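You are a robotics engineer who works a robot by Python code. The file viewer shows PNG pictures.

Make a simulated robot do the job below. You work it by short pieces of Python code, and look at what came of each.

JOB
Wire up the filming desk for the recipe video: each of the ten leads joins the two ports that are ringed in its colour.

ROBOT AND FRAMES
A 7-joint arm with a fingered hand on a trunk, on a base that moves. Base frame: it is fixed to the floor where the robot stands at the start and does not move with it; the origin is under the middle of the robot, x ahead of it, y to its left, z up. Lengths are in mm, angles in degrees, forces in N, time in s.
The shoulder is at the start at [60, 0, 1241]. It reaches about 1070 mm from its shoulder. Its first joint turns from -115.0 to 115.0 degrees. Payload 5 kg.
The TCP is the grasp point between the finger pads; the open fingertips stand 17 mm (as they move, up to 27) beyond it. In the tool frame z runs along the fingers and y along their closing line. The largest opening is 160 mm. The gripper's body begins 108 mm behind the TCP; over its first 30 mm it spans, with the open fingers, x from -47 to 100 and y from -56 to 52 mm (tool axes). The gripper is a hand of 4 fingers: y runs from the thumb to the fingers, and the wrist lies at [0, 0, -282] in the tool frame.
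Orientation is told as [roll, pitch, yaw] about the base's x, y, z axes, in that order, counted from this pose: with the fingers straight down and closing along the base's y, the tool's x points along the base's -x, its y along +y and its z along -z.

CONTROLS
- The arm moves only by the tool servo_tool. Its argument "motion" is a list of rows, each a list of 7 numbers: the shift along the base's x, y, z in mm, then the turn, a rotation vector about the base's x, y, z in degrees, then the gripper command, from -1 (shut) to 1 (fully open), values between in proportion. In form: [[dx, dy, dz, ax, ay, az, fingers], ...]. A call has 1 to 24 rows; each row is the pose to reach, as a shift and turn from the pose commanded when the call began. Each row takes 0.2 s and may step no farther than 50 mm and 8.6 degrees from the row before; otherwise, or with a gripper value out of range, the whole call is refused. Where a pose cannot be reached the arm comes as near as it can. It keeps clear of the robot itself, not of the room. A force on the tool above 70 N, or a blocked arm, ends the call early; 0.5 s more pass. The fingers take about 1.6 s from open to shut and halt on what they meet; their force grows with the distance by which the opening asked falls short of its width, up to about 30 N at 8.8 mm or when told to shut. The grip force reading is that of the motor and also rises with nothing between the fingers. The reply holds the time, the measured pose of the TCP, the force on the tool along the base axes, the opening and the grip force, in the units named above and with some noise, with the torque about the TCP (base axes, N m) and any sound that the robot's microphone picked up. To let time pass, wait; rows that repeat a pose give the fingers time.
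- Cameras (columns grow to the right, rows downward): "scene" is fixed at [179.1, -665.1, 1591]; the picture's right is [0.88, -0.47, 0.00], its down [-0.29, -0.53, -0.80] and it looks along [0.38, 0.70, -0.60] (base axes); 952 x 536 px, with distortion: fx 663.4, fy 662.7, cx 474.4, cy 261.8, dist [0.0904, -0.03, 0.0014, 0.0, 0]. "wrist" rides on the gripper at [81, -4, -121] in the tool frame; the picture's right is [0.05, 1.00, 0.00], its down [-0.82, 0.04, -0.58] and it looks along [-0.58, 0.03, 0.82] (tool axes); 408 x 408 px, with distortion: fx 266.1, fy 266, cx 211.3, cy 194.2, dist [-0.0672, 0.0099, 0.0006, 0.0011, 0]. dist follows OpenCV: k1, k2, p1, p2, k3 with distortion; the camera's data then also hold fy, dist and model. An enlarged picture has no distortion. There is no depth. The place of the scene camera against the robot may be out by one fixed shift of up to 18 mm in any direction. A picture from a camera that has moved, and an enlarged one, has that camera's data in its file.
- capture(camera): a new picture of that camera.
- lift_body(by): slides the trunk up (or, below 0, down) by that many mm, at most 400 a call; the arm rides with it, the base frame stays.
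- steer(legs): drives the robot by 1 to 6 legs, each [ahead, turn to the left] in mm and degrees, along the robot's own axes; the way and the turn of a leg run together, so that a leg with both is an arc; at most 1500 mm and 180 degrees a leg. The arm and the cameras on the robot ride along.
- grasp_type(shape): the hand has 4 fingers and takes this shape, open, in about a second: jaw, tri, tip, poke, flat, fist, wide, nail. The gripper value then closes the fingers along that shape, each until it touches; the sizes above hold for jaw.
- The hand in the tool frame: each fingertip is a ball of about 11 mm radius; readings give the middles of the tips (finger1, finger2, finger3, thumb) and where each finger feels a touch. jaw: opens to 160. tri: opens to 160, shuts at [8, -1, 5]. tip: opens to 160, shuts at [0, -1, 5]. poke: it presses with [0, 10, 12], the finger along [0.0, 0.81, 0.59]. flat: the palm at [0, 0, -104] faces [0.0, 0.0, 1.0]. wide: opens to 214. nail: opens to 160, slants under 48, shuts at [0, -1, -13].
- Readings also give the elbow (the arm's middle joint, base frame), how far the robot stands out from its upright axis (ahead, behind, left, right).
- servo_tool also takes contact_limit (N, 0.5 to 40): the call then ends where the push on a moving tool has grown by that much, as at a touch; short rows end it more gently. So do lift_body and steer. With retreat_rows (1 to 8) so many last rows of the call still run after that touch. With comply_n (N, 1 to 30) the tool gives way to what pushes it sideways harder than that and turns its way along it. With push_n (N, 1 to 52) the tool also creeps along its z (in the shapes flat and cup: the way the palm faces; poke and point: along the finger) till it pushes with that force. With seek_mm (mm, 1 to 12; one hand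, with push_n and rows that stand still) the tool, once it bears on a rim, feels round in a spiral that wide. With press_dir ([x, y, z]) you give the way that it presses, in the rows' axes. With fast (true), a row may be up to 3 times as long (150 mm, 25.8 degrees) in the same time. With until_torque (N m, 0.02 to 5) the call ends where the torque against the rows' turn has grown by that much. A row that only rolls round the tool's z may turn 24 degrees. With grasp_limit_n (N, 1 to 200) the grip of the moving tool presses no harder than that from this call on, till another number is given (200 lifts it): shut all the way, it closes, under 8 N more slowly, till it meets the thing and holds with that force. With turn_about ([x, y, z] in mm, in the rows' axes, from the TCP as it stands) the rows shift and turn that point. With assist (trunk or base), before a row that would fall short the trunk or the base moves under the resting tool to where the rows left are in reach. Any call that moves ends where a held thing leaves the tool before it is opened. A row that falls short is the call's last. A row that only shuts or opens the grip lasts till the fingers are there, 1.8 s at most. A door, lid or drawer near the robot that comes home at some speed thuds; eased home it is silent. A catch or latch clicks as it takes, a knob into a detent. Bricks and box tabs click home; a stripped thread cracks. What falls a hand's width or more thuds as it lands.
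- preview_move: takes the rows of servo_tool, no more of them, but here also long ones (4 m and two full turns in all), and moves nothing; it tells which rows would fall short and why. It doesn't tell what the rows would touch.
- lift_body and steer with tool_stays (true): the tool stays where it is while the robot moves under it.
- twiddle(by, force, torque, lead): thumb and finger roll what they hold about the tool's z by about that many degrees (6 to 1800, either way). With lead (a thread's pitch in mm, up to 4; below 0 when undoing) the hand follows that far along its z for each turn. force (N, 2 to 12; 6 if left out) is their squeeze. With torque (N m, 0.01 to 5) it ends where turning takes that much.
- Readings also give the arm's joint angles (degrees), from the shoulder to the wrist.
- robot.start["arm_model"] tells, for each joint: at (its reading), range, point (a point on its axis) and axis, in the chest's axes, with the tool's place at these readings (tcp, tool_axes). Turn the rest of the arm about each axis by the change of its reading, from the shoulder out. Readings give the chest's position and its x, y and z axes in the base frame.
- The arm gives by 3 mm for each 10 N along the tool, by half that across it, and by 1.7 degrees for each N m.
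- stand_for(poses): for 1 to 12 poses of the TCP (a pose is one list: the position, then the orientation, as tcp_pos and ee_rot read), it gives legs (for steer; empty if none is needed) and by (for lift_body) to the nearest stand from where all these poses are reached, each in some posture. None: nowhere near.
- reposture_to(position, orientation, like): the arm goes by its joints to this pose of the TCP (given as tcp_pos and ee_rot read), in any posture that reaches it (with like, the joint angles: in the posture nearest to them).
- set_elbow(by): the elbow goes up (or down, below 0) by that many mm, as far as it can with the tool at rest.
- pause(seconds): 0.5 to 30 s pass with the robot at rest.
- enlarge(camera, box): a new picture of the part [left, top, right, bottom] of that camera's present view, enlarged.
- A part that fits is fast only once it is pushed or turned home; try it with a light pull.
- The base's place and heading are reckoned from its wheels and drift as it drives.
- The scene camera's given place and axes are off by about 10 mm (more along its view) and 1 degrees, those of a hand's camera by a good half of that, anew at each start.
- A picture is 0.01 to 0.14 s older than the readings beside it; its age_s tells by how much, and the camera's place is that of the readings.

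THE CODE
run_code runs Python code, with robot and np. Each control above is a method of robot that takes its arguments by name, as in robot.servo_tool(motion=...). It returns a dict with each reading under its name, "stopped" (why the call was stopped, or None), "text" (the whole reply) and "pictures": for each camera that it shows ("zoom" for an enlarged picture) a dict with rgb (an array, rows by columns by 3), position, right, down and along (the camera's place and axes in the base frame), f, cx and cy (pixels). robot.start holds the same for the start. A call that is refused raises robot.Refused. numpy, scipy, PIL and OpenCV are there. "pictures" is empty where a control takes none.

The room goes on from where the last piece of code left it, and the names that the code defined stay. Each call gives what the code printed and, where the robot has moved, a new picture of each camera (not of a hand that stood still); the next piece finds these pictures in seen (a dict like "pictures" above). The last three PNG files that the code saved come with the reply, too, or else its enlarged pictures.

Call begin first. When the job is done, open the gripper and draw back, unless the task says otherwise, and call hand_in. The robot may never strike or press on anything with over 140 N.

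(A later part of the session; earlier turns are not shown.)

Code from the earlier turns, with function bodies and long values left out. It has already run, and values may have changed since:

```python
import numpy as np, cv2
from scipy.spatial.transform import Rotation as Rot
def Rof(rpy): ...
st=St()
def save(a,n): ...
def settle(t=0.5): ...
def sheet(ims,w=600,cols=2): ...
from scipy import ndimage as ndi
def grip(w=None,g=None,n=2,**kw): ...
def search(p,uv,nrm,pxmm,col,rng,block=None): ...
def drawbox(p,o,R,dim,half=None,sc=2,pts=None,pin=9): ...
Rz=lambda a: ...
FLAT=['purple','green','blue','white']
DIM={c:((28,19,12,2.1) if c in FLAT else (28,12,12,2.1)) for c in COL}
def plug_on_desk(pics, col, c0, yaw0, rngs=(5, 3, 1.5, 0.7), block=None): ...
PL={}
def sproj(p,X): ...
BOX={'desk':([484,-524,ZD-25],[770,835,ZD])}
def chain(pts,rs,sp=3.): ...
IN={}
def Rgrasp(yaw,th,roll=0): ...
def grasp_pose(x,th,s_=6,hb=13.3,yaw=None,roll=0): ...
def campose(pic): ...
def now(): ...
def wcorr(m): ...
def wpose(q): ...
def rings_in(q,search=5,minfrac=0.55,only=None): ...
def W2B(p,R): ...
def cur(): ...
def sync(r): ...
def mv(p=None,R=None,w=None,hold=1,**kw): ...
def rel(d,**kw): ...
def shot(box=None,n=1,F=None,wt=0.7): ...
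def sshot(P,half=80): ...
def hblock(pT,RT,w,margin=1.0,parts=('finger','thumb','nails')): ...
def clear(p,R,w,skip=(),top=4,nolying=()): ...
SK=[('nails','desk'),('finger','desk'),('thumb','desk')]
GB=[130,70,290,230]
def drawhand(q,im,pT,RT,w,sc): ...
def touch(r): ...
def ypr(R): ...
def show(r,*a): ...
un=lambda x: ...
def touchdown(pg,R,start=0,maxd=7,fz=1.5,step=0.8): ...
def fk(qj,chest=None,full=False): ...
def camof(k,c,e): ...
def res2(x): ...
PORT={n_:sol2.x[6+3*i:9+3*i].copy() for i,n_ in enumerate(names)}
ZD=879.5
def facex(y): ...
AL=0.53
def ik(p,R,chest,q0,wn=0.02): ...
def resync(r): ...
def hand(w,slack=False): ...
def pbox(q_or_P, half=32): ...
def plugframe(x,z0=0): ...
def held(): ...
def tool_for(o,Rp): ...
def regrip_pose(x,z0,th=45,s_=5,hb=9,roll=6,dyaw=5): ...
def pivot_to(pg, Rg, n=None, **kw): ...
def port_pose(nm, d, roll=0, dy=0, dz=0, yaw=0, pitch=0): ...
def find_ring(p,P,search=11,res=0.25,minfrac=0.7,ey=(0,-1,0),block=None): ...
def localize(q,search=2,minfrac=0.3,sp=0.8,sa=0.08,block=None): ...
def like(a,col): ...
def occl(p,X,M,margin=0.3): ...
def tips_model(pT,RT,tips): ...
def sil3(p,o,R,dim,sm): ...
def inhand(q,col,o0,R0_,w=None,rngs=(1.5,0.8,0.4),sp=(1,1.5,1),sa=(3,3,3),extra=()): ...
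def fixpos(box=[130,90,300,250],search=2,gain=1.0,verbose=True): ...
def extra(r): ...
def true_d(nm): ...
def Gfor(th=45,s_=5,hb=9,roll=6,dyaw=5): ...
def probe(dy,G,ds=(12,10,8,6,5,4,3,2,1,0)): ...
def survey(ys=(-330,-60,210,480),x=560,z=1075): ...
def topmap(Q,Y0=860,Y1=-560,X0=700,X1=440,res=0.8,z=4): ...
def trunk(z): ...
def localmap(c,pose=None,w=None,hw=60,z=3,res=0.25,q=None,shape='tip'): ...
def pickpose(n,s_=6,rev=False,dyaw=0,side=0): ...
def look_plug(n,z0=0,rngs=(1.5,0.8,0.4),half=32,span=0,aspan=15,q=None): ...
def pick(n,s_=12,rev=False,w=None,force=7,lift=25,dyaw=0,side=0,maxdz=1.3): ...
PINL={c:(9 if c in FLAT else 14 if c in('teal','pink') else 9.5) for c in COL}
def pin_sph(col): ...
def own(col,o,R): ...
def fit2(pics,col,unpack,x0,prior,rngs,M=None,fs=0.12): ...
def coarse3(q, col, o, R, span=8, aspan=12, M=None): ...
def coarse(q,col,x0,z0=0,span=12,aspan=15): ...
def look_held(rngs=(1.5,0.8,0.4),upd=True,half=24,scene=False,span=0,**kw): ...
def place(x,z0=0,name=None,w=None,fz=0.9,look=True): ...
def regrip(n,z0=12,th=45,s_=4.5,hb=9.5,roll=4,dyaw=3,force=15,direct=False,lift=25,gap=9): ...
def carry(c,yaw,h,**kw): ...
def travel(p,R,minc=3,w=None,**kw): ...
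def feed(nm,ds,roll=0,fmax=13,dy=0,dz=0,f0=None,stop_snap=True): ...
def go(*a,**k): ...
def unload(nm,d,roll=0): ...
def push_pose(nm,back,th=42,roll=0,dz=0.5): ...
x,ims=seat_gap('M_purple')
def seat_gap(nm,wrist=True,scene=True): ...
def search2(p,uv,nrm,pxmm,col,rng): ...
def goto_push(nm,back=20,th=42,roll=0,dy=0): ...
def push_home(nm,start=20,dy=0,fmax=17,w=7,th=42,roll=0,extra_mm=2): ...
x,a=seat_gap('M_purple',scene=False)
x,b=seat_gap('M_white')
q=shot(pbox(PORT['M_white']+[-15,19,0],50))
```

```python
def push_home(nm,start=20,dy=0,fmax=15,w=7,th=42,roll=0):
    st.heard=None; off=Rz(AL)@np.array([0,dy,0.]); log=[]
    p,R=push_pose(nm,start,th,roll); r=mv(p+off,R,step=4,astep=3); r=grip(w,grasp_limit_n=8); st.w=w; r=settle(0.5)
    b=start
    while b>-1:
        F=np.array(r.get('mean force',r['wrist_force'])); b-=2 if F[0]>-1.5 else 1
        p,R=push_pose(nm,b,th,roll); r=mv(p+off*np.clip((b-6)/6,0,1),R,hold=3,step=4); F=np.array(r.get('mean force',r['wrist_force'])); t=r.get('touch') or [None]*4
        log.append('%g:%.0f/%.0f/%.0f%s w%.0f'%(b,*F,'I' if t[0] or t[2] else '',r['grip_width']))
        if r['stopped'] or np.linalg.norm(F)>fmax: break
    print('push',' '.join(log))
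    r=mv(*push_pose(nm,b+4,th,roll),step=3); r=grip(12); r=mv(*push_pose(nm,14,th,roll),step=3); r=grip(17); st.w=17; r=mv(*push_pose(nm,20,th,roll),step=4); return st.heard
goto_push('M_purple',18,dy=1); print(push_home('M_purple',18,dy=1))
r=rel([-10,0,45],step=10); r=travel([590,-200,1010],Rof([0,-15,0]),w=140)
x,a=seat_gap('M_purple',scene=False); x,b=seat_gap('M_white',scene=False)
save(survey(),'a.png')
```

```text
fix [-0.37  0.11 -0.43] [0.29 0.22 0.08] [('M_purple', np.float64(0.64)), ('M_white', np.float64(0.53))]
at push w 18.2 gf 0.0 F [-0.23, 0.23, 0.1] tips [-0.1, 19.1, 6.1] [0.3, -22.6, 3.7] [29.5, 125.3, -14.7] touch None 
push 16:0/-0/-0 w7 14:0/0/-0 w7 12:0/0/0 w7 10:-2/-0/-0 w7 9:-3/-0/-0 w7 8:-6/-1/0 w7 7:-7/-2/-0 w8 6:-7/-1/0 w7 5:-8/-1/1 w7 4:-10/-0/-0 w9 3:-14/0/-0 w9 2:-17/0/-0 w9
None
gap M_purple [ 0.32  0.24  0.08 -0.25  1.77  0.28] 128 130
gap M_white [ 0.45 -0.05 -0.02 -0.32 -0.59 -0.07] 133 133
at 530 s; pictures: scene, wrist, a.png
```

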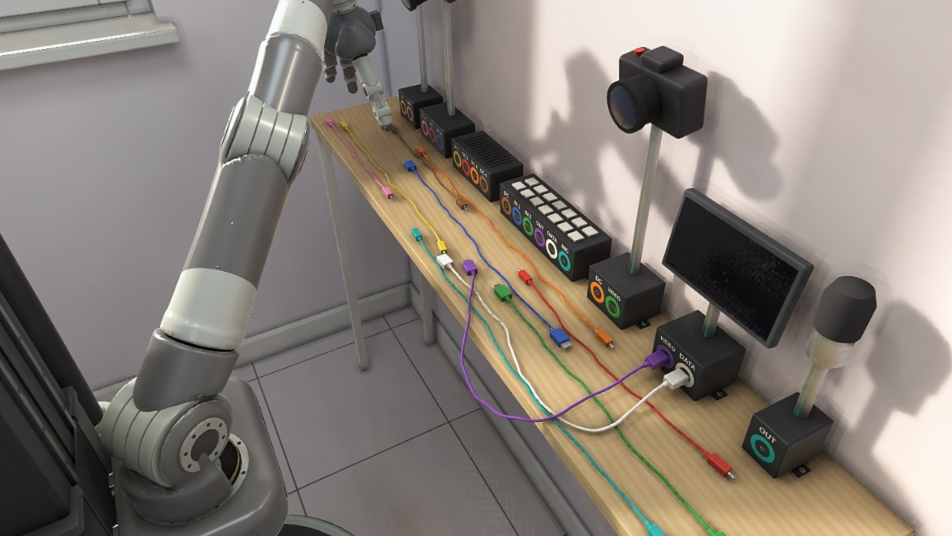

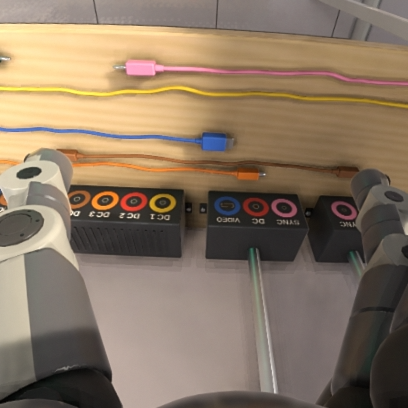

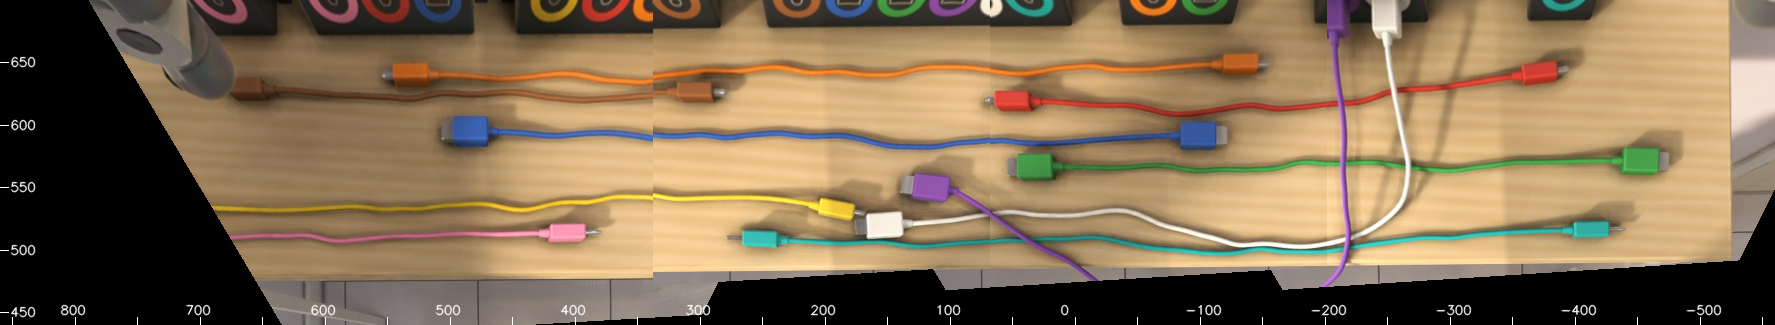

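```python
def clear(p,R,w,skip=(),top=4,nolying=(),only=None):
    B={k:(np.array(v[0],float),np.array(v[1],float),None,None) for k,v in BOX.items()}
    for n in IN:
        P=PORT[n]; hw=DIM[n[2:]][1]/2; B['plug_'+n]=(P+[-28,-hw,-6],P+[0,hw,6],None,None); B['boot_'+n]=(P+[-42,-3,-3],P+[0,3,3],None,None)
    for n,x in PL.items():
        if n in nolying: continue
        col=n[:-1]; hw=DIM[col][1]/2; o=np.array([x[0],x[1],ZD]); Rb=Rz(x[2]); pw=7 if col in FLAT else 2.7
        B[n]=(np.array([-12,-hw+2,0]),np.array([12,hw-2,10]),o,Rb); B[n+'pin']=(np.array([14,-pw,3.5]),np.array([14+PINL[col],pw,8.4]),o,Rb); B[n+'boot']=(np.array([-23,-2.6,2]),np.array([-14,2.6,9.2]),o,Rb)
    out=[]; Hm=hand(w); X0={k:np.array(p)+m[:,:3]@R.T for k,m in Hm.items()}
    for b,(lo,hi,o,Rb) in B.items():
        if only and not b.startswith(only): continue
        if o is not None and np.linalg.norm(o-p)>230: continue
        for k,m in Hm.items():
            if (k,b) in skip: continue
            X=X0[k] if o is None else (X0[k]-o)@Rb
            q=np.maximum(lo-X,X-hi); d=np.linalg.norm(np.maximum(q,0),axis=1)+np.minimum(q.max(1),0)-m[:,3]-(2 if b in PL else 0)
            out.append((round(float(d.min()),1),k,b))
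    return sorted(out)[:top]
_hand1=hand
def hand(w,slack=False):
    M=_hand1(w,slack); M['nails']=np.array([[x,w/2+10.5,17.3,1.4] for x in(-5,-2.5,0,2.5,5)]+[[x,w/2+16,14,1.4] for x in(-5,0,5)]+[[x,-w/2-16,17.6,1.4] for x in (-6.6,-3.3,0,3.3,6.6)]); return M
def best_rest(ped,col,yaws,hbs=(9,10),th=42,roll=0,dyaw=0,s_=4):
    xp=PL[ped]; W_=DIM[col][1]; out=[]; hw=DIM[ped[:-1]][1]/2-1.5
    for yaw in yaws:
      for hb in hbs:
        for a in (0,-1.5,-3):
            for b in np.arange(-8,8.1,2):
                Rm=Rz(yaw); c=np.array([xp[0],xp[1],0])+Rm@[a,b,0]; x=np.array([c[0],c[1],yaw]); ok=True
                for t in ([-4.5,0],[3,0],[0,3.5],[0,-3.5]):
                    e=Rz(-xp[2])@(c+Rm@[t[0],t[1],0]-[xp[0],xp[1],0]); ok&=abs(e[0])<12.5 and abs(e[1])<hw
                if not ok: continue
                pg,Rg=regrip_pose(x,12,th,s_,hb,roll,dyaw); cl=min(clear(pg,Rg,ww,only=ped,top=1)[0] for ww in (W_-2,W_+3,W_+9)); out.append((cl[0],yaw,hb,a,b,x,cl))
    out.sort(key=lambda t:-t[0]); return out
PL['yellow-']=np.array([533,191,-97.]); PL['purple+']=np.array([550,115,80.]); PL['red-']=np.array([641,-380,-82.])
for yaw in (0,-20,20):
    for hb in (9,10.5):
        o=best_rest('blue+','pink',[yaw],[hb]); print(o[0])
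print(best_rest('blue+','blue',[0],[10],roll=3,dyaw=2)[0]); print(best_rest('blue+','blue',[30],[10],roll=3,dyaw=2)[0]); print(best_rest('teal+','pink',[-90],[8])[0])
```

```text
(-0.2, 0, 9, -3, np.float64(0.0), array([592.14, 483.8 ,   0.  ]), (-0.2, 'thumb', 'blue+'))
(1.1, 0, 10.5, -3, np.float64(0.0), array([592.14, 483.8 ,   0.  ]), (1.1, 'thumb', 'blue+'))
(-0.7, -20, 9, 0, np.float64(-2.0), array([594.46, 481.92, -20.  ]), (-0.7, 'nails', 'blue+pin'))
(0.8, -20, 10.5, 0, np.float64(0.0), array([595.14, 483.8 , -20.  ]), (0.8, 'nails', 'blue+pin'))
(-0.6, 20, 9, -3, np.float64(-4.0), array([593.69, 479.02,  20.  ]), (-0.6, 'nails', 'blue+'))
(0.4, 20, 10.5, -3, np.float64(-4.0), array([593.69, 479.02,  20.  ]), (0.4, 'nails', 'blue+'))
(1.8, 0, 10, -3, np.float64(-4.0), array([592.14, 479.8 ,   0.  ]), (1.8, 'nails', 'blue+'))
(2.4, 30, 10, -3, np.float64(-8.0), array([596.55, 475.37,  30.  ]), (2.4, 'thumb', 'blue+boot'))
(2.5, -90, 8, -3, np.float64(0.0), array([509.35, 253.04, -90.  ]), (2.5, 'thumb', 'teal+'))
at 530 s; pictures: none, as the robot has not moved
```

```python
def pick(n,s_=6,rev=False,w=None,force=7,lift=25,dyaw=0,side=0,maxdz=1.3,pre=True):
    col=n[:-1]; W_=DIM[col][1]; ims=[]; w=w or W_+8; st.slack=False; st.n=n
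    pg,Rg=pickpose(n,s_,rev,dyaw,side); c=clear(pg,Rg,w,SK,nolying=[n],top=2); print(c)
    r=travel(pg+[0,0,22],Rg,w=w,step=25)
    x,info=look_plug(n,span=5,aspan=10); ims.append(info['im'])
    if info['inl']<0.45*info['tot']: save(sheet(ims,300,4),'a.png'); raise RuntimeError('poor fit')
    PL[n]=x; pg,Rg=pickpose(n,s_,rev,dyaw,side)
    r=touchdown(pg,Rg,3.2,maxd=6,fz=1.2); dz=cur()[0][2]-pg[2]
    if dz>maxdz: q=shot(GB); save(q['rgb'],'a.png'); raise RuntimeError('early touch')
    if side: r=rel(-Rg[:,1]*side+[0,0,0.3],hold=2,step=2,w=max(W_+3,w-2*abs(side)))
    r=grip(g=-1,n=2,grasp_limit_n=force); r=settle(0.6); show(r,'shut')
    p,R=cur(); o,Rp=plugframe(PL[n]); st.G=(R.T@(o-p),R.T@Rp); st.col=col; st.slack=True
    r=rel([0,0,lift],step=5,hold=2); print('lifted w',r['grip_width'],r['finger_force'],r.get('mean force'))
    if r['stopped']: raise RuntimeError('lost')
    info=look_held(span=4,sp=(1,2,1),sa=(5,3,5)); ims+=info['im']; del PL[n]
    return ims
r=travel([530,420,990],Rgrasp(-45,5),w=60); trunk(1080)
n='pink-'; r=travel(pickpose(n)[0]+[0,0,70],pickpose(n)[1]); print(r['joint angles'])
PL[n],i=look_plug(n,span=4); save(localmap(PL[n],pickpose(n,5,side=6),(27,10)),'a.png')
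```

```text
[-6.9, 45.6, 57.4, 82.3, -64.4, 87.3, 41.1]
look pink- [516.22 405.96 -89.19] d [ 1.35 -0.79 -0.09] 115 115 0.7925906181335449
at 540 s; pictures: scene, wrist, a.png
```

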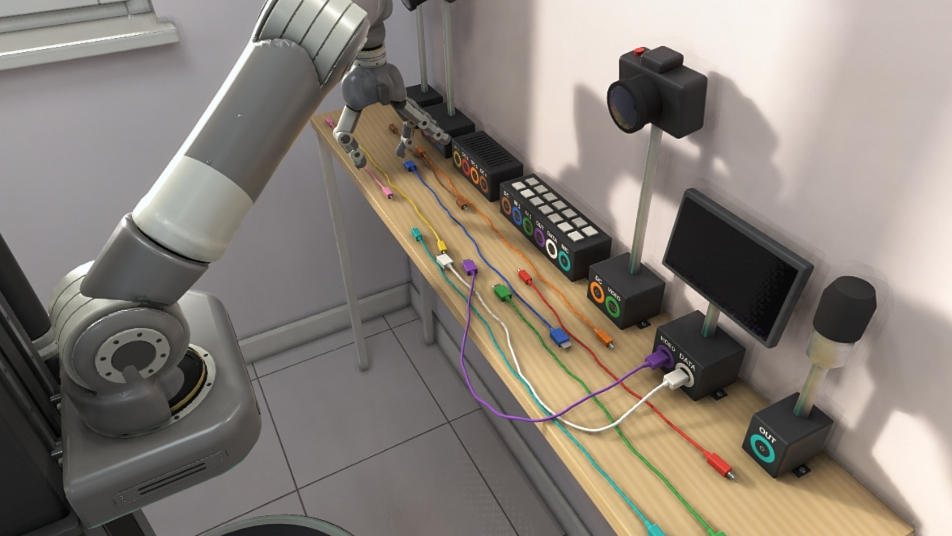

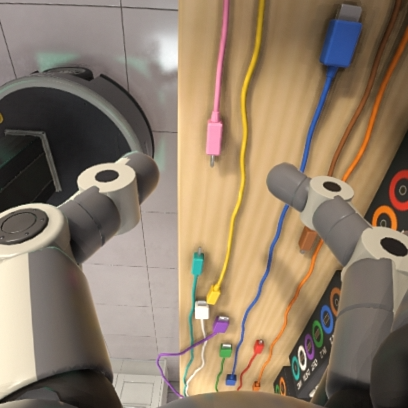

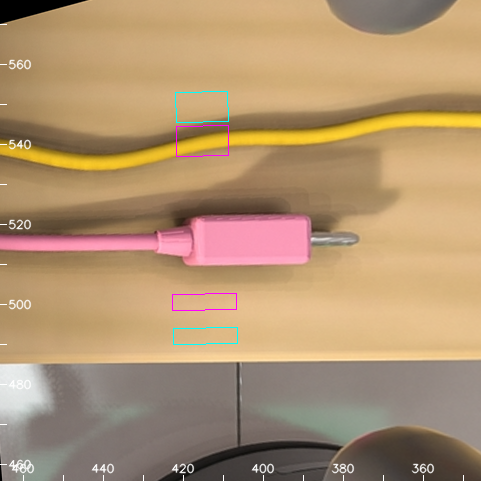

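```python
ims=pick('pink-',9,w=20,side=-3)
r=carry((560,440),-45,50); r=carry((580,484),0,48)
q=shot(pbox([595,484,ZD],45)); PL['blue+'],i=look_plug('blue+',span=0,q=q); ims.append(i['im'])
xr=np.array([PL['blue+'][0]-2.5,PL['blue+'][1],0]); ims+=place(xr,12,w=19); save(sheet(ims,300,5),'a.png')
```

```text
[(24.0, 'idleF', 'desk'), (24.0, 'idleR', 'desk')]
look pink- [514.79 406.24 -89.1 ] d [-1.43  0.28  0.09] 113 113 0.9355304837226868
down -1.1 w 20.0 gf 0.0 F [0.51, -0.62, 3.47] tips [-0.1, 19.9, 6.1] [0.2, -22.2, 4.0] [29.9, 124.9, -15.0] touch [None, None, None, [0.7, -25.2, 19.3]] 
shut w 11.7 gf 7.4 F [-0.1, 0.11, 2.36] tips [0.3, 14.7, 5.3] [0.5, -17.0, 3.2] [30.2, 95.5, 5.1] touch [None, [-0.1, 5.2, 6.5], None, [-0.3, -9.8, 9.5]] 
lifted w 11.6 6.9 [0.11, 0.11, -0.03]
held d [-0.78 -0.45  0.1 ] [ 1.46 -0.24  0.46] 50 55 sd [0.1 0.8 1.2 2.4 0.4]
Traceback (most recent call last):
  File "code62", line 3, in <module>
    r=carry((560,440),-45,50); r=carry((580,484),0,48)
  File "code51", line 3, in carry
    Rp=Rz(yaw); return travel(*tool_for(np.array([c[0],c[1],ZD+h])+Rp@[14,0,0],Rp),**kw)
                       ~~~~~~^^^^^^^^^^^^^^^^^^^^^^^^^^^^^^^^^^^^^^^^^^^^^^^^^^^^^^^^^^^
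  File "code52", line 8, in travel
    if c[0]<min(minc,c0-0.5): raise RuntimeError('path %s at %.2f'%(c,t))
                              ^^^^^^^^^^^^^^^^^^^^^^^^^^^^^^^^^^^^^^^^^^^
RuntimeError: path (-0.2, 'idleF', 'A') at 0.73
at 551 s; pictures: scene, wrist, 870_zoom.png, 882_zoom.png
```

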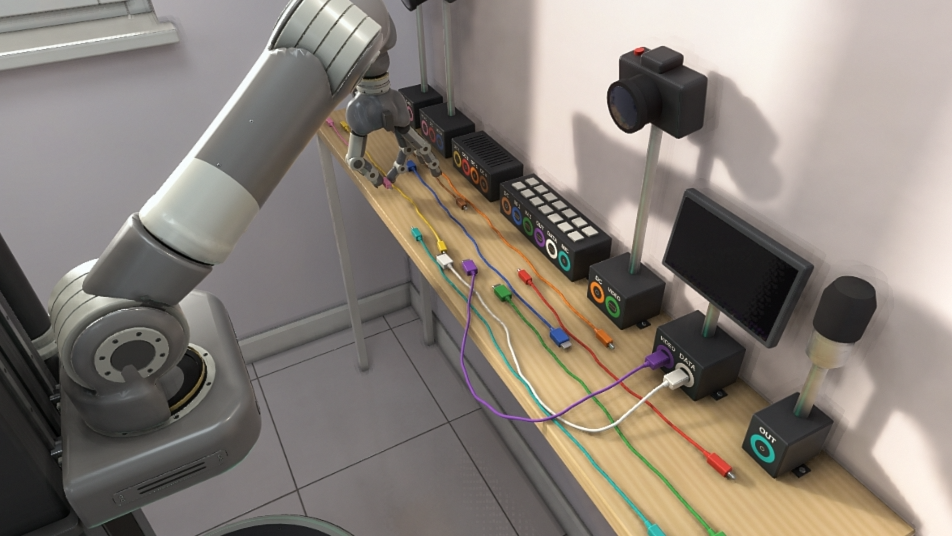

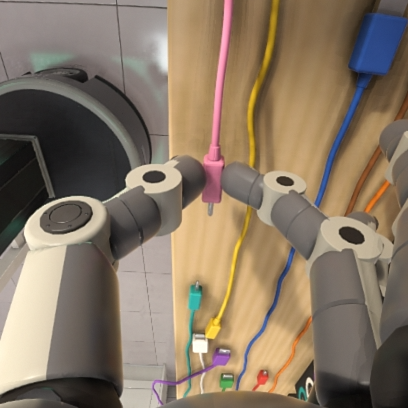

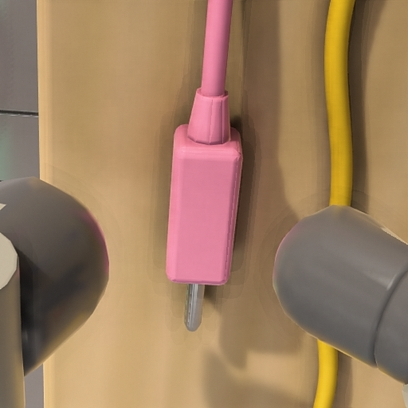

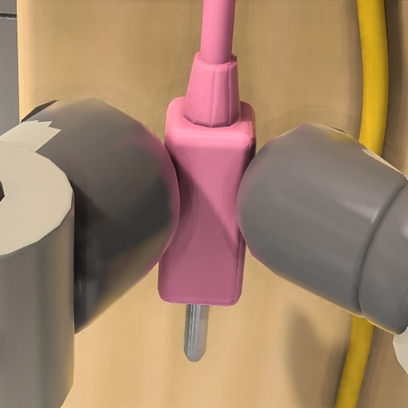

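```python
r=carry((520,415),-89,80); r=carry((570,440),-40,85); r=carry((585,470),0,70)
PL['blue+'],i=look_plug('blue+',span=0); ims=[i['im']]
xr=np.array([PL['blue+'][0]-2.5,PL['blue+'][1],0]); ims+=place(xr,12,w=19); save(sheet(ims,300,3),'a.png')
```

```text
STOPPED stopped in row 2: the held thing left the tool; the commanded pose is now the measured one
t 554.9 tcp [568.3, 445.1, 975.5] rot [-1.3, 0.5, -37.0] F [-0.4, 0.3, -0.5] M [0.03, 0.04, 0.01] w 0.0 gf 5.0 stop stopped in row 2: the held thing left the tool; the commanded pose is now the measure
HEARD thud
Traceback (most recent call last):
  File "code63", line 2, in <module>
    r=carry((520,415),-89,80); r=carry((570,440),-40,85); r=carry((585,470),0,70)
                                                            ~~~~~^^^^^^^^^^^^^^^^
  File "code51", line 3, in carry
    Rp=Rz(yaw); return travel(*tool_for(np.array([c[0],c[1],ZD+h])+Rp@[14,0,0],Rp),**kw)
                       ~~~~~~^^^^^^^^^^^^^^^^^^^^^^^^^^^^^^^^^^^^^^^^^^^^^^^^^^^^^^^^^^^
  File "code52", line 10, in travel
    return _travel(p,R,**kw)
  File "code34", line 9, in travel
    if r['stopped']: raise RuntimeError('stopped '+str(r['stopped']))
                     ^^^^^^^^^^^^^^^^^^^^^^^^^^^^^^^^^^^^^^^^^^^^^^^^
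RuntimeError: stopped stopped in row 2: the held thing left the tool; the commanded pose is now the measured one
at 555 s; pictures: scene, wrist
```

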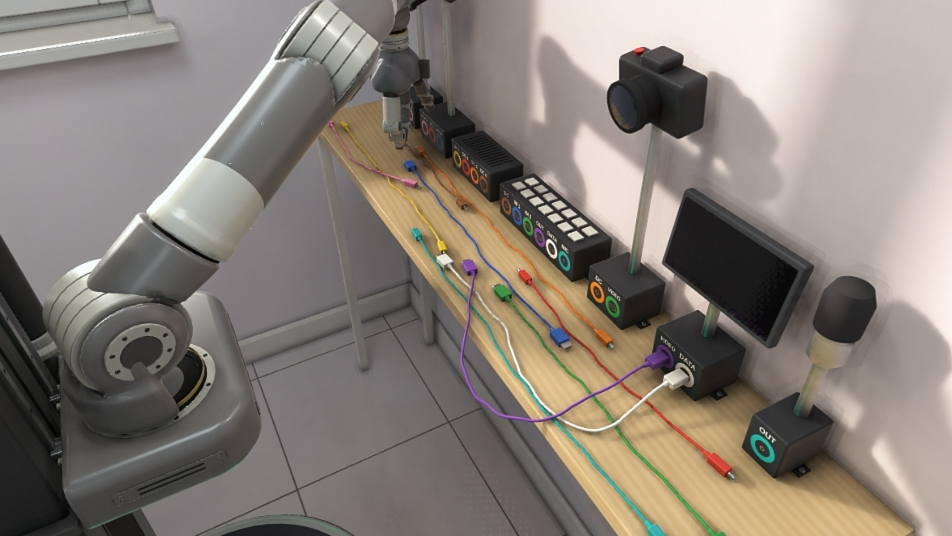

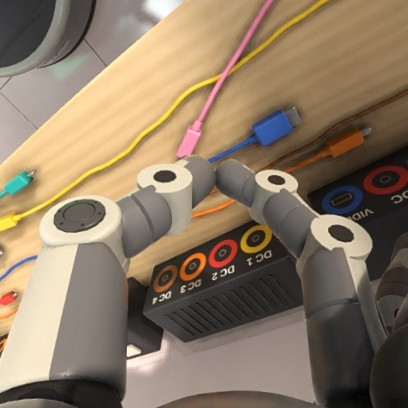

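```python
MISHAP=['pink plug slipped from the pinch and fell ~8 cm onto the desk']
r=grip(50); st.w=50; st.slack=False; r=settle()
PL['pink-']=np.array([568,425,-40.]); PL['pink-'],i=look_plug('pink-',span=16,aspan=30); ims=[i['im']]
PL['blue+'],i=look_plug('blue+',span=3); ims.append(i['im'])
x=PL['pink-']
for dy in (0,10,20,30): print(dy,clear(*pickpose('pink-',9,dyaw=dy),20,SK,nolying=['pink-'],top=2))
ims.append(localmap([x[0]+5,x[1]+15],pickpose('pink-',9,dyaw=15),(22,10),hw=70)); save(sheet(ims,480,3),'a.png')
```

```text
look pink- [568.56 416.84 -60.16] d [  0.56  -8.16 -20.16] 107 115 0.9518090486526489
look blue+ [595.02 482.99  89.45] d [-0.13 -0.81  0.04] 92 145 0.9807146787643433
0 [(-8.9, 'idleF', 'P'), (4.3, 'idleR', 'A')]
10 [(-7.1, 'idleF', 'A'), (9.2, 'idleF', 'P')]
20 [(-4.7, 'idleF', 'A'), (10.4, 'finger', 'blue+boot')]
30 [(10.1, 'finger', 'blue+boot'), (10.6, 'idleF', 'A')]
at 557 s; pictures: scene, wrist, a.png
```

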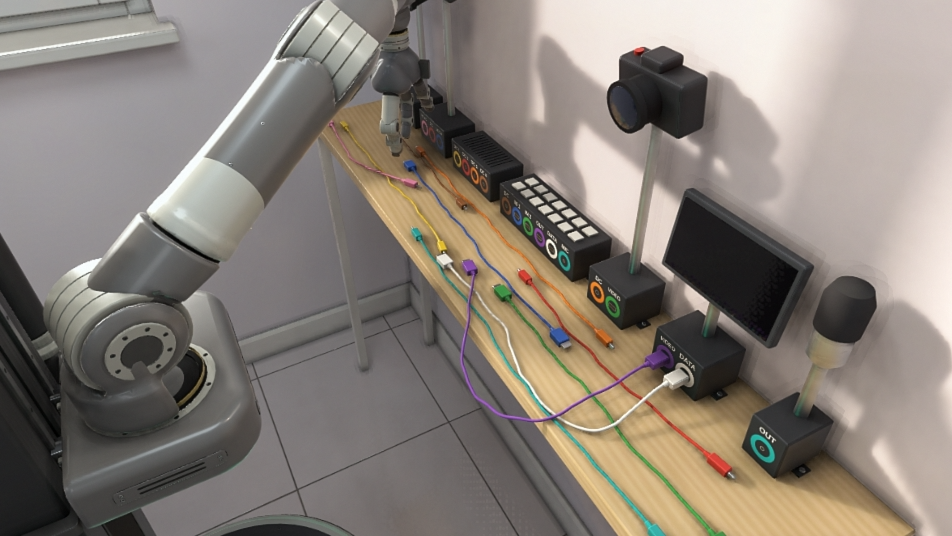

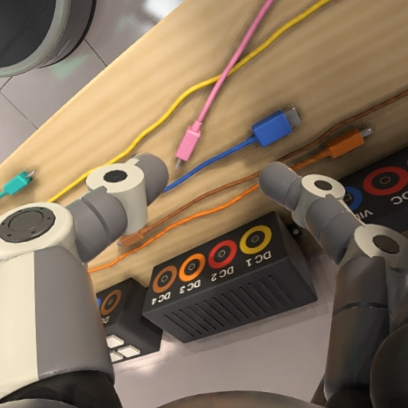

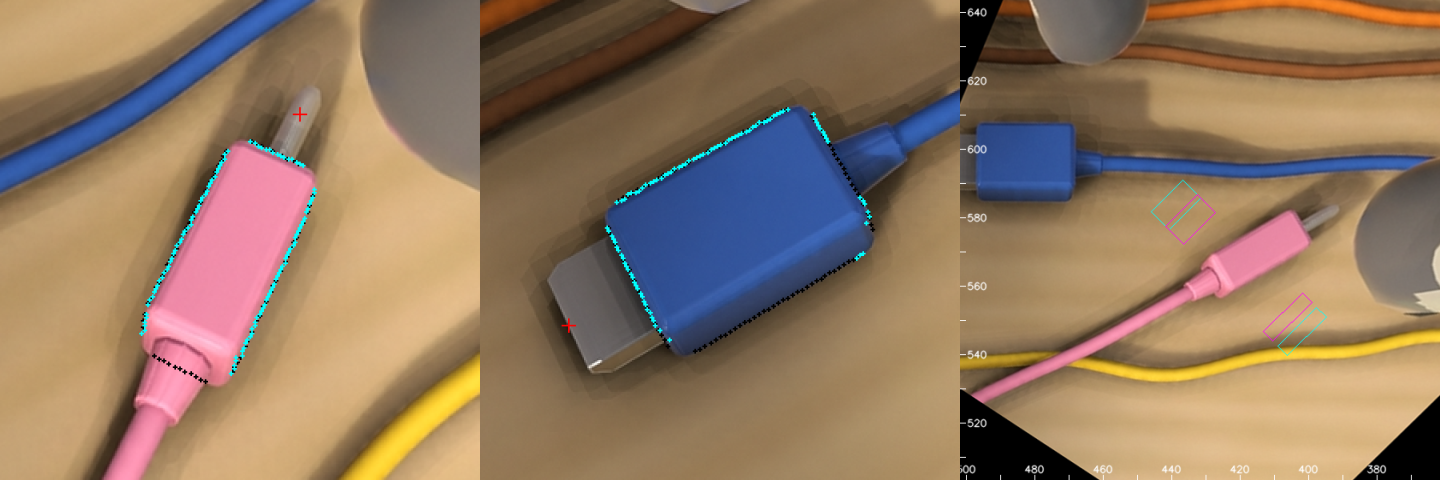

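```python
n='pink-'; st.n=n; pg,Rg=pickpose(n,14,dyaw=30); print(clear(pg,Rg,26,SK,nolying=[n],top=2))
r=travel(pg+[0,0,20],Rg,w=26); r=touchdown(pg,Rg,3,maxd=6,fz=0.8); r=rel([0,0,0.7])
r=grip(g=-1,n=2,grasp_limit_n=3); r=settle(0.5); show(r)
r=mv(cur()[0]+[-8,8,0],Rz(15)@cur()[1],astep=3,step=3,hold=2); show(r)
r=grip(24); st.w=24; r=rel([0,0,20]); PL[n]=PL[n]+[-8,8,35]; PL[n],i=look_plug(n,span=6,aspan=24); save(np.hstack([cv2.resize(i['im'],(481,481)),localmap(PL[n],pickpose(n,9),(20,10))]),'a.png')
print(clear(*pickpose(n,9),20,SK,nolying=[n],top=2))
```

```text
[(8.2, 'idleF', 'A'), (9.6, 'finger', 'blue+boot')]
down -0.7 w 25.6 gf 0.2 F [-0.2, -0.17, 2.52] tips [0.3, 22.9, 5.6] [-0.1, -25.4, 4.4] [30.0, 125.2, -14.8] touch [None, None, None, [-1.5, -28.8, 19.4]] 
w 10.8 gf 2.4 F [0.13, -0.09, 0.0] tips [-0.3, 14.5, 5.9] [0.4, -17.9, 3.9] [29.5, 111.7, -4.4] touch [None, [2.3, 5.7, 7.0], None, [-1.2, -7.4, 6.1]] 
w 10.8 gf 3.4 F [-0.29, 0.22, 0.21] tips [-0.3, 14.5, 5.9] [0.4, -17.9, 3.9] [29.5, 111.7, -4.4] touch [None, [1.8, 6.5, 6.3], None, [-1.8, -10.2, 10.4]] 
look pink- [558.93 421.72 -46.39] d [ -1.62  -3.12 -21.23] 114 116 0.9386073350906372
[(-2.2, 'idleF', 'A'), (12.3, 'finger', 'blue+boot')]
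at 569 s; pictures: scene, wrist, a.png
```

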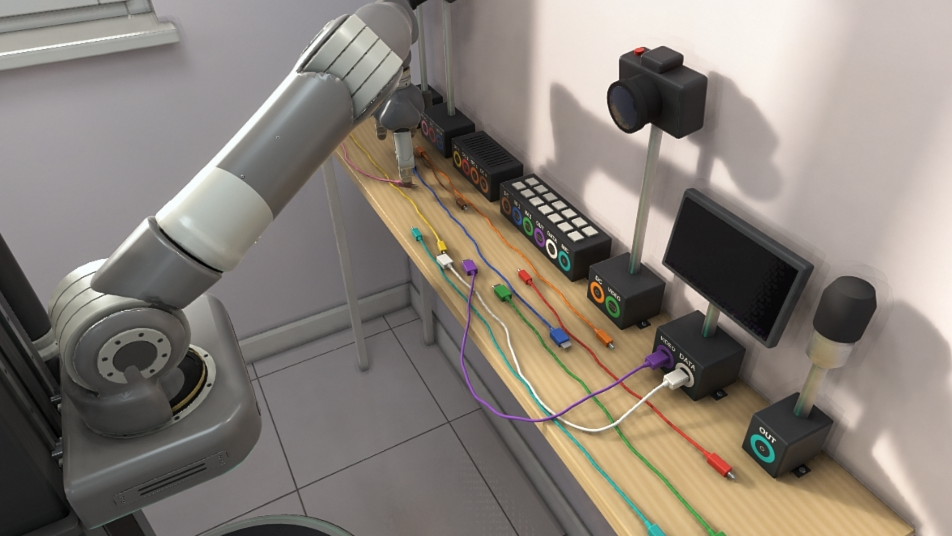

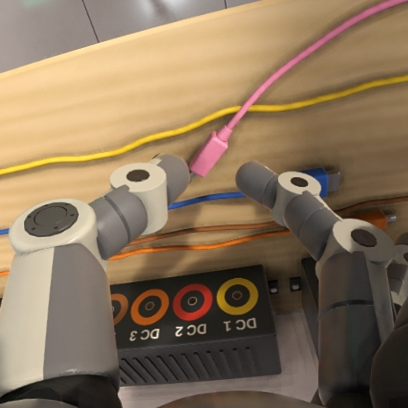

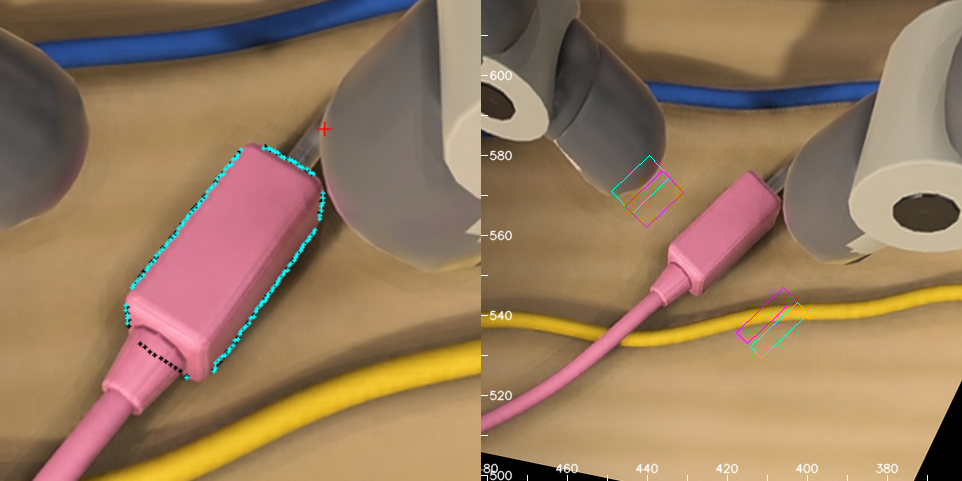

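```python
def slide(n,to,s_=14,dyaw=0,w=None,rev=False,force=3,side=0,maxdz=5):
    # light pinch on the desk; slides and turns the plug to `to` without lifting it
    x=PL[n].copy(); st.n=n; w=w or DIM[n[:-1]][1]/np.cos(np.radians(dyaw))+12; pg,Rg=pickpose(n,s_,rev,dyaw,side); print(clear(pg,Rg,w,SK,nolying=[n],top=2))
    r=travel(pg+[0,0,20],Rg,w=w); r=touchdown(pg,Rg,5,maxd=8,fz=0.8); r=rel([0,0,0.7])
    r=grip(g=-1,n=2,grasp_limit_n=force); r=settle(0.5); show(r)
    p,R=cur(); Rd=Rz(to[2]-x[2]); c0=np.array([x[0],x[1],0]); r=mv(np.array([to[0],to[1],0])+Rd@(p-c0),Rd@R,astep=3,step=4,hold=2); show(r)
    r=grip(w); st.w=w; r=rel([0,0,22]); PL[n]=np.array(to,float); PL[n],i=look_plug(n,span=8,aspan=20); return i['im']
im=slide('pink-',(570,428,-5),16,31)
ims=pick('pink-',6,lift=4,force=7); G1=st.G
for f in (7,7,4,10):
    r=grip(g=-1,n=2,grasp_limit_n=f); r=settle(4); show(r,f); i=look_held(upd=False); ims+=i['im']
    if r['grip_width']<6: break
save(sheet([im]+ims,260,7),'a.png')
```

```text
[(14.4, 'finger', 'blue+'), (14.8, 'idleF', 'orange+')]
down -0.3 w 25.7 gf 0.1 F [0.46, 0.03, 2.06] tips [-0.6, 22.8, 7.5] [0.1, -26.2, 3.6] [30.4, 125.3, -15.1] touch [None, [-0.2, 21.2, 19.1], None, [-0.4, -28.9, 19.2]] 
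w 7.3 gf 2.9 F [-0.31, -0.09, 0.87] tips [0.0, 13.2, 6.6] [-0.2, -17.7, 3.7] [30.4, 111.1, -3.5] touch [None, [2.3, 5.9, 6.8], None, [-2.6, -9.2, 8.7]] 
w 7.3 gf 2.8 F [-0.52, -0.23, 0.66] tips [0.0, 13.2, 6.6] [-0.2, -17.7, 3.7] [30.4, 111.1, -3.5] touch [None, [1.5, 7.1, 6.8], None, [-1.9, -7.5, 8.2]] 
look pink- [567.43 420.58 -20.62] d [ -2.57  -7.42 -15.62] 116 117 0.9689037203788757
[(12.3, 'idleF', 'orange+'), (13.6, 'finger', 'blue+')]
look pink- [567.9  420.79 -20.53] d [0.47 0.21 0.1 ] 112 112 0.9268216490745544
down -0.4 w 18.4 gf 0.1 F [0.28, -0.69, 2.23] tips [-0.8, 19.4, 7.7] [-0.2, -23.2, 3.4] [29.6, 121.3, -11.6] touch [None, [0.6, 17.9, 18.7], None, [2.7, -25.8, 19.0]] 
shut w 8.1 gf 6.9 F [-0.55, -0.64, 2.2] tips [-0.1, 12.9, 6.3] [-0.4, -17.3, 4.7] [30.0, 103.2, 0.8] touch [None, [-0.6, 4.9, 6.9], None, [1.0, -11.2, 9.9]] 
lifted w 7.5 7.1 [-0.17, -0.11, -0.11]
held d [-0.99 -0.25  0.3 ] [ 0.42 -0.68 -1.03] 57 60 sd [0.2 0.8 1.2 2.5 0.4]
7 w 7.5 gf 6.9 F [0.02, 0.08, -0.28] tips [-0.1, 12.9, 6.3] [-0.4, -17.3, 4.7] [30.0, 103.2, 0.8] touch [None, [0.1, 5.2, 6.6], None, [0.1, -6.9, 6.7]] 
held d [-0.07  0.01  0.07] [ 0.3  -0.16  0.09] 57 61 sd [0.2 0.8 1.2 2.5 0.4]
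7 w 8.3 gf 6.6 F [0.07, -0.15, -0.04] tips [-0.1, 12.9, 6.3] [-0.4, -17.3, 4.7] [29.7, 108.4, -1.3] touch [None, [0.0, 5.5, 6.5], None, [-0.2, -7.3, 7.6]] 
held d [0.02 0.3  0.05] [-0.13 -0.15  0.34] 53 62 sd [0.1 0.8 1.1 2.5 0.4]
4 w 7.5 gf 4.0 F [-0.05, 0.07, -0.15] tips [0.3, 13.9, 6.1] [-0.4, -17.3, 4.7] [30.8, 112.3, -4.8] touch [None, [-0.7, 6.0, 6.9], None, [0.1, -5.2, 7.1]] 
held d [-0.14  0.11 -0.14] [-2.57  0.37  1.06] 55 65 sd [0.1 0.8 1.2 2.4 0.4]
10 w 6.9 gf 10.0 F [-0.02, 0.04, -0.09] tips [0.1, 13.0, 6.1] [-0.4, -17.3, 4.7] [30.4, 106.8, -1.3] touch [None, [0.6, 5.2, 6.6], None, [-0.3, -6.9, 6.6]] 
held d [-0.01 -0.05 -0.15] [0.65 0.16 0.44] 53 61 sd [0.2 0.8 1.9 2.4 0.6]
at 614 s; pictures: scene, wrist, a.png
```

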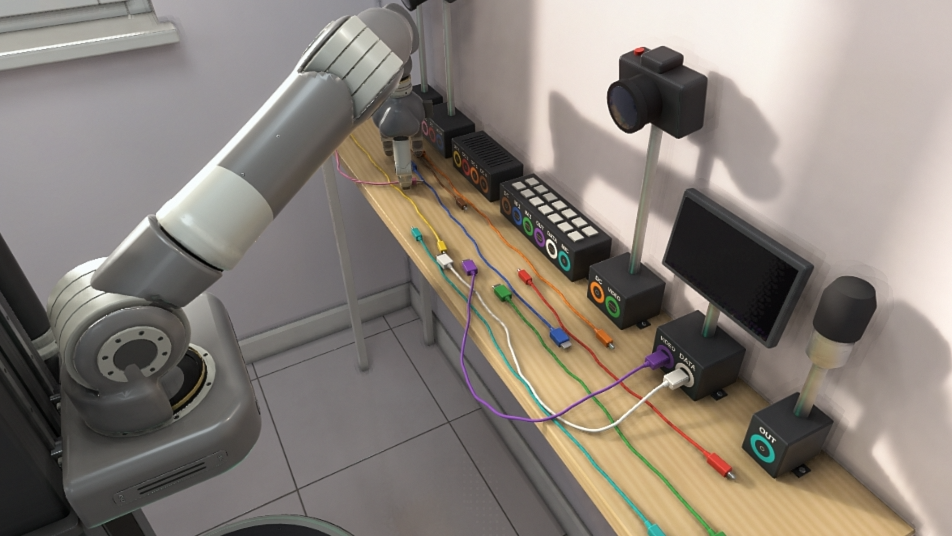

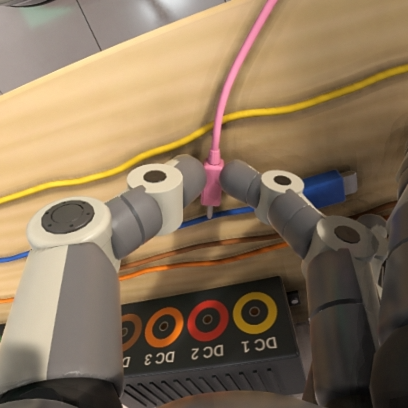

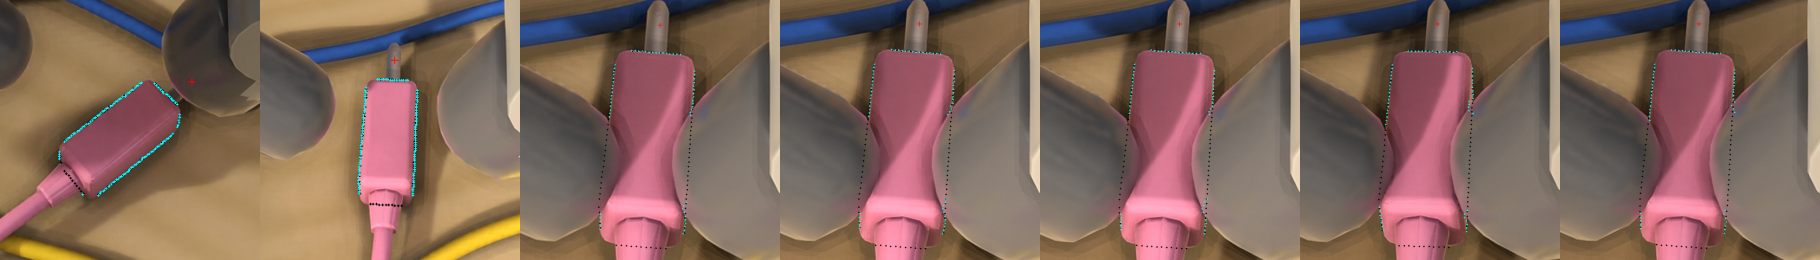

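```python
def creep(c,yaw,h,step=7,astep=2.5):
    # slow carry for the shallow pinch: keeps the tool's tilt, turns about the vertical only
    p,R=cur(); o,Rp=held(); yn=np.degrees(np.arctan2(Rp[1,0],Rp[0,0])); Rt=Rz(yaw-yn)@R; pt=np.array([c[0],c[1],ZD+h])-Rt@(st.G[0]-14*st.G[1][:,0])
    r=travel(pt,Rt,step=step,astep=astep,minc=1.5); print('creep',c,'w',r['grip_width'],r['finger_force'],r['wrist_force']); return r
def place(x,z0=0,name=None,w=None,fz=0.9,look=True):
    def goal():
        yn=np.degrees(np.arctan2(*(cur()[1]@st.G[1])[[1,0],0])); Rt=Rz((x[2]-yn+180)%360-180)@cur()[1]; return np.array([x[0],x[1],ZD+6+z0])-Rt@(st.G[0]-14*st.G[1][:,0]),Rt
    pt,Rt=goal(); r=mv(pt+[0,0,8],Rt,step=6,astep=2.5); ims=look_held(span=2)['im']
    pt,Rt=goal(); r=mv(pt+[0,0,2.6],Rt,step=4,hold=3); f0=r['mean force'][2]
    for i in range(9):
        r=rel([0,0,-0.7],hold=3)
        if r['mean force'][2]-f0>fz: break
    print('set down at',round(cur()[0][2]-pt[2],1),r['mean force'])
    w=w or DIM[st.col][1]+6; r=grip(w); st.w=w; r=settle(0.6); st.slack=False; name=name or st.n; PL[name]=np.array(x,float)
    if look: PL[name],info=look_plug(name,z0,span=5,aspan=20); ims.append(info['im'])
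    return ims
r=grip(g=-1,n=2,grasp_limit_n=8); r=rel([0,0,22],step=5)
creep((600,492),12,32); creep((596,484),-15,30)
xr=np.array([PL['blue+'][0]-0.8,PL['blue+'][1]+0.3,-15]); ims=place(xr,12,w=17); ims.append(shot([110,40,310,240])['rgb']); save(sheet(ims,330,3),'a.png')
```

```text
Traceback (most recent call last):
  File "code67", line 19, in <module>
    creep((600,492),12,32); creep((596,484),-15,30)
    ~~~~~^^^^^^^^^^^^^^^^^
  File "code67", line 5, in creep
    r=travel(pt,Rt,step=step,astep=astep,minc=1.5); print('creep',c,'w',r['grip_width'],r['finger_force'],r['wrist_force']); return r
  File "code52", line 8, in travel
    if c[0]<min(minc,c0-0.5): raise RuntimeError('path %s at %.2f'%(c,t))
                              ^^^^^^^^^^^^^^^^^^^^^^^^^^^^^^^^^^^^^^^^^^^
RuntimeError: path (0.6, 'body', 'headA') at 1.00
at 616 s; pictures: scene, wrist
```

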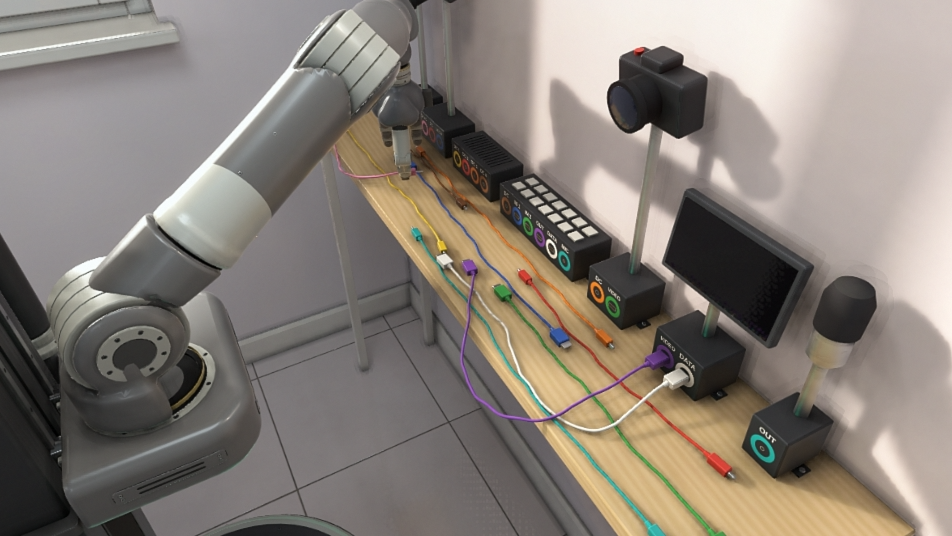

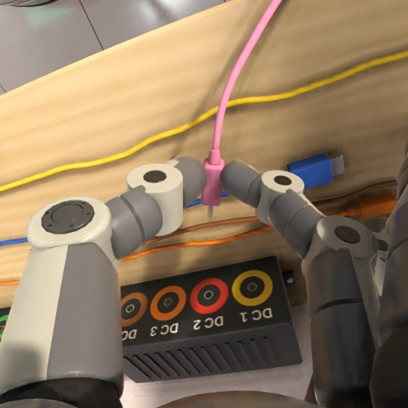

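```python
print(st.last['stands out'],st.last['tcp_pos'])
for k in ('headA','headB'): BOX.pop(k)
BOX.update(lensA=([660,505,1190],[760,584,1278]),camA=([698,475,1190],[760,615,1300]),lamp=([692,615,1175],[760,760,1310]),lensB=([665,-120,1190],[760,-41,1278]),camB=([703,-150,1190],[760,-10,1300]))
_hand2=hand
def hand(w,slack=False):
    M=_hand2(w,slack); M['body']=np.vstack([M['body'],[[0,0,-282,66]]]); return M
creep((596,484),12,32); print(st.last['stands out']); creep((594,484),-15,30)
xr=np.array([PL['blue+'][0]-0.8,PL['blue+'][1]+0.3,-15]); ims=place(xr,12,w=17); ims.append(shot([110,40,310,240])['rgb']); save(sheet(ims,330,3),'a.png')
```

```text
[643.0, 302.0, 552.0, 345.0] [560.4, 423.4, 924.0]
creep (596, 484) w 6.9 7.9 [-0.4, -0.8, -0.2]
[653.0, 302.0, 611.0, 345.0]
creep (594, 484) w 6.9 7.9 [-0.7, -0.8, 0.4]
held d [-0.37  0.05  0.15] [ 0.16 -0.57  0.08] 55 61 sd [0.2 0.8 1.2 2.5 0.4]
set down at 1.3 [-0.06, -0.1, 1.66]
look pink- [595.59 482.88 -12.63] d [ 1.37 -0.41  2.37] 107 108 0.8891927599906921
at 628 s; pictures: scene, wrist, a.png
```

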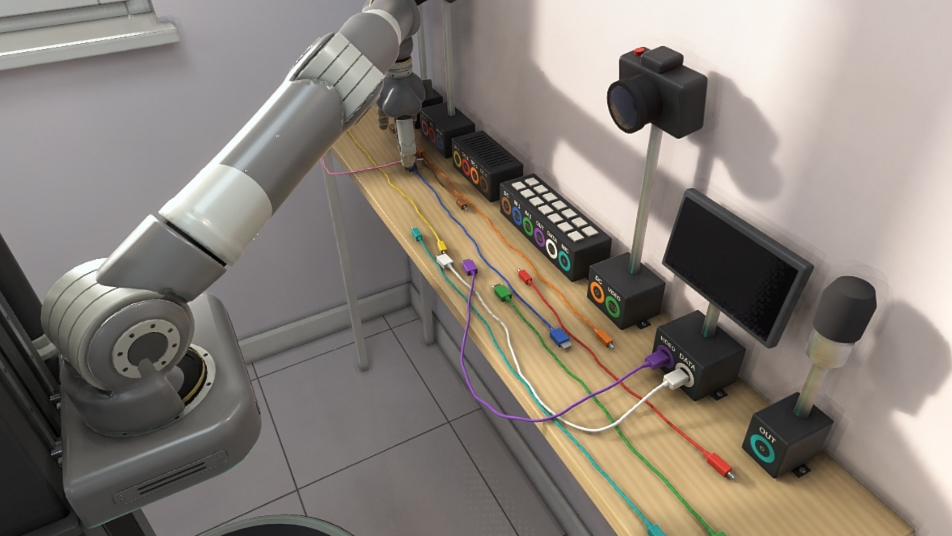

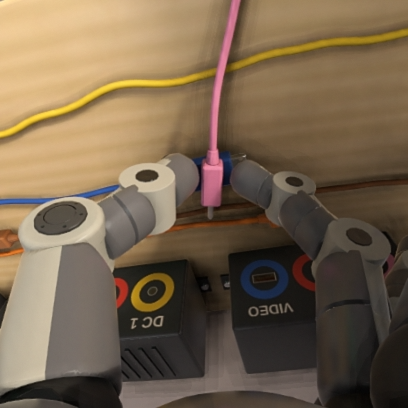

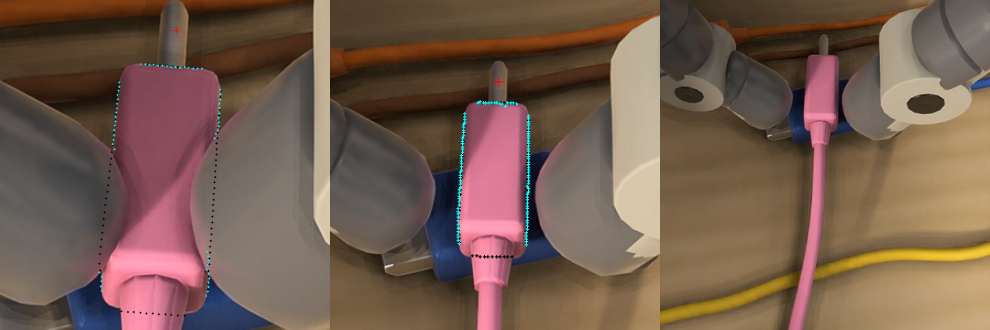

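```python
def look_low(n,z0):
    # grazing view: the place along the plug's axis is kept, side, height and yaw are fitted; the height error is taken as the hand's
    x0=np.array(PL[n],float); col=n[:-1]; q=shot(pbox([x0[0],x0[1],ZD+6+z0],24)); Rm=Rz(x0[2])
    def un(e):
        R=Rz(x0[2]+e[3])@Rot.from_euler('xy',e[4:],degrees=True).as_matrix(); return np.array([x0[0],x0[1],ZD+6+z0])+Rm@e[:3]+R@[14,0,0],R,DIM[col]
    e,info=fit2([q],col,un,np.zeros(6),lambda e:0.3*e/[0.6,2,1.5,4,1,0.7],(2,1,0.5),tips_model(*wpose(q),q['tips']))
    print('low',n,e,info['inl'],info['tot']); o,R,_=un(e); info['im']=drawbox(q,o,R,DIM[col],sc=330,pts=info['D'][0][2],half=int(20*q['f']/np.linalg.norm(o-q['position']))); pT,RT=wpose(q); info['G']=(RT.T@(o-pT),RT.T@R); info['e']=e
    return info
def regrip(n,z0=12,th=42,s_=4,hb=9.5,roll=0,dyaw=0,force=15,direct=False,lift=25,gap=9):
    W_=DIM[n[:-1]][1]; ims=[]; kw=dict(th=th,s_=s_,hb=hb,roll=roll,dyaw=dyaw); st.n=n
    pg,Rg=regrip_pose(PL[n],z0,**kw); st.slack=True; c=clear(pg,Rg,W_+gap,SK,nolying=[n],top=3); print(c); st.slack=False
    if direct:
        r=grip(W_+gap); st.w=W_+gap; r=pivot_to(pg+[0,0,4],Rg)
    else:
        r=travel(pg+[0,0,50],Rg,w=W_+gap); PL[n],info=look_plug(n,z0,span=3,aspan=8); pg,Rg=regrip_pose(PL[n],z0,**kw); r=mv(pg+[0,0,15],Rg,step=10); r=mv(pg+[0,0,4],Rg,step=4)
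    info=look_low(n,z0); e=info['e']
    if info['inl']<0.45*info['tot']: save(info['im'],'a.png'); raise RuntimeError('poor fit')
    d=Rz(PL[n][2])@e[:3]; PL[n]=PL[n]+[d[0],d[1],e[3]]; st.p[2]-=0.8*e[2]
    pg,Rg=regrip_pose(PL[n],z0,**kw); r=mv(pg,Rg,step=3,hold=2); print('at plug',r['mean force'],r.get('touch'),r['joint angles'])
    if np.linalg.norm(r['mean force'])>2.5: save(shot(GB)['rgb'],'a.png'); raise RuntimeError('touching')
    info=look_low(n,z0); ims.append(info['im']); st.G=info['G']; st.col=n[:-1]
    r=grip(g=-1,n=2,grasp_limit_n=6); r=grip(g=-1,n=3,grasp_limit_n=force); r=settle(0.6); show(r,'shut'); st.slack=True
    r=rel([0,0,lift],step=5,hold=2)
    if r['stopped']: raise RuntimeError('lost')
    ims+=look_held(rngs=(2,1,0.5))['im']; del PL[n]; return ims
ims=regrip('pink-',hb=10,direct=True,force=13); ims.append(sshot([500,640,ZD],70)['rgb']); save(sheet(ims,400,3),'a.png')
```

```text
[(-4.1, 'idleRs', 'desk'), (0.5, 'nails', 'blue+pin'), (2.0, 'thumb', 'blue+')]
low pink- [ 0.07 -0.16  0.48  0.03  0.09 -0.04] 72 72
at plug [-0.28, 0.09, 0.78] [None, [5.9, 20.4, 18.8], None, None] [-29.5, 50.3, 41.4, 87.2, -106.4, 79.1, 5.5]
low pink- [0.06 0.36 0.27 0.1  0.12 0.03] 71 71
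shut w 8.3 gf 13.1 F [0.07, -0.03, 0.95] tips [-0.3, 18.2, 5.8] [-0.5, -11.3, 3.9] [29.8, 102.8, 0.8] touch [[36.7, 102.1, 7.9], [-0.1, 11.4, 6.4], None, [-0.3, -1.9, 4.5]] 
held d [-0.02  1.84  0.29] [-0.25 -0.61 -0.25] 18 41 sd [0.2 0.7 1.9 2.1 2.9]
at 638 s; pictures: scene, wrist, a.png
```

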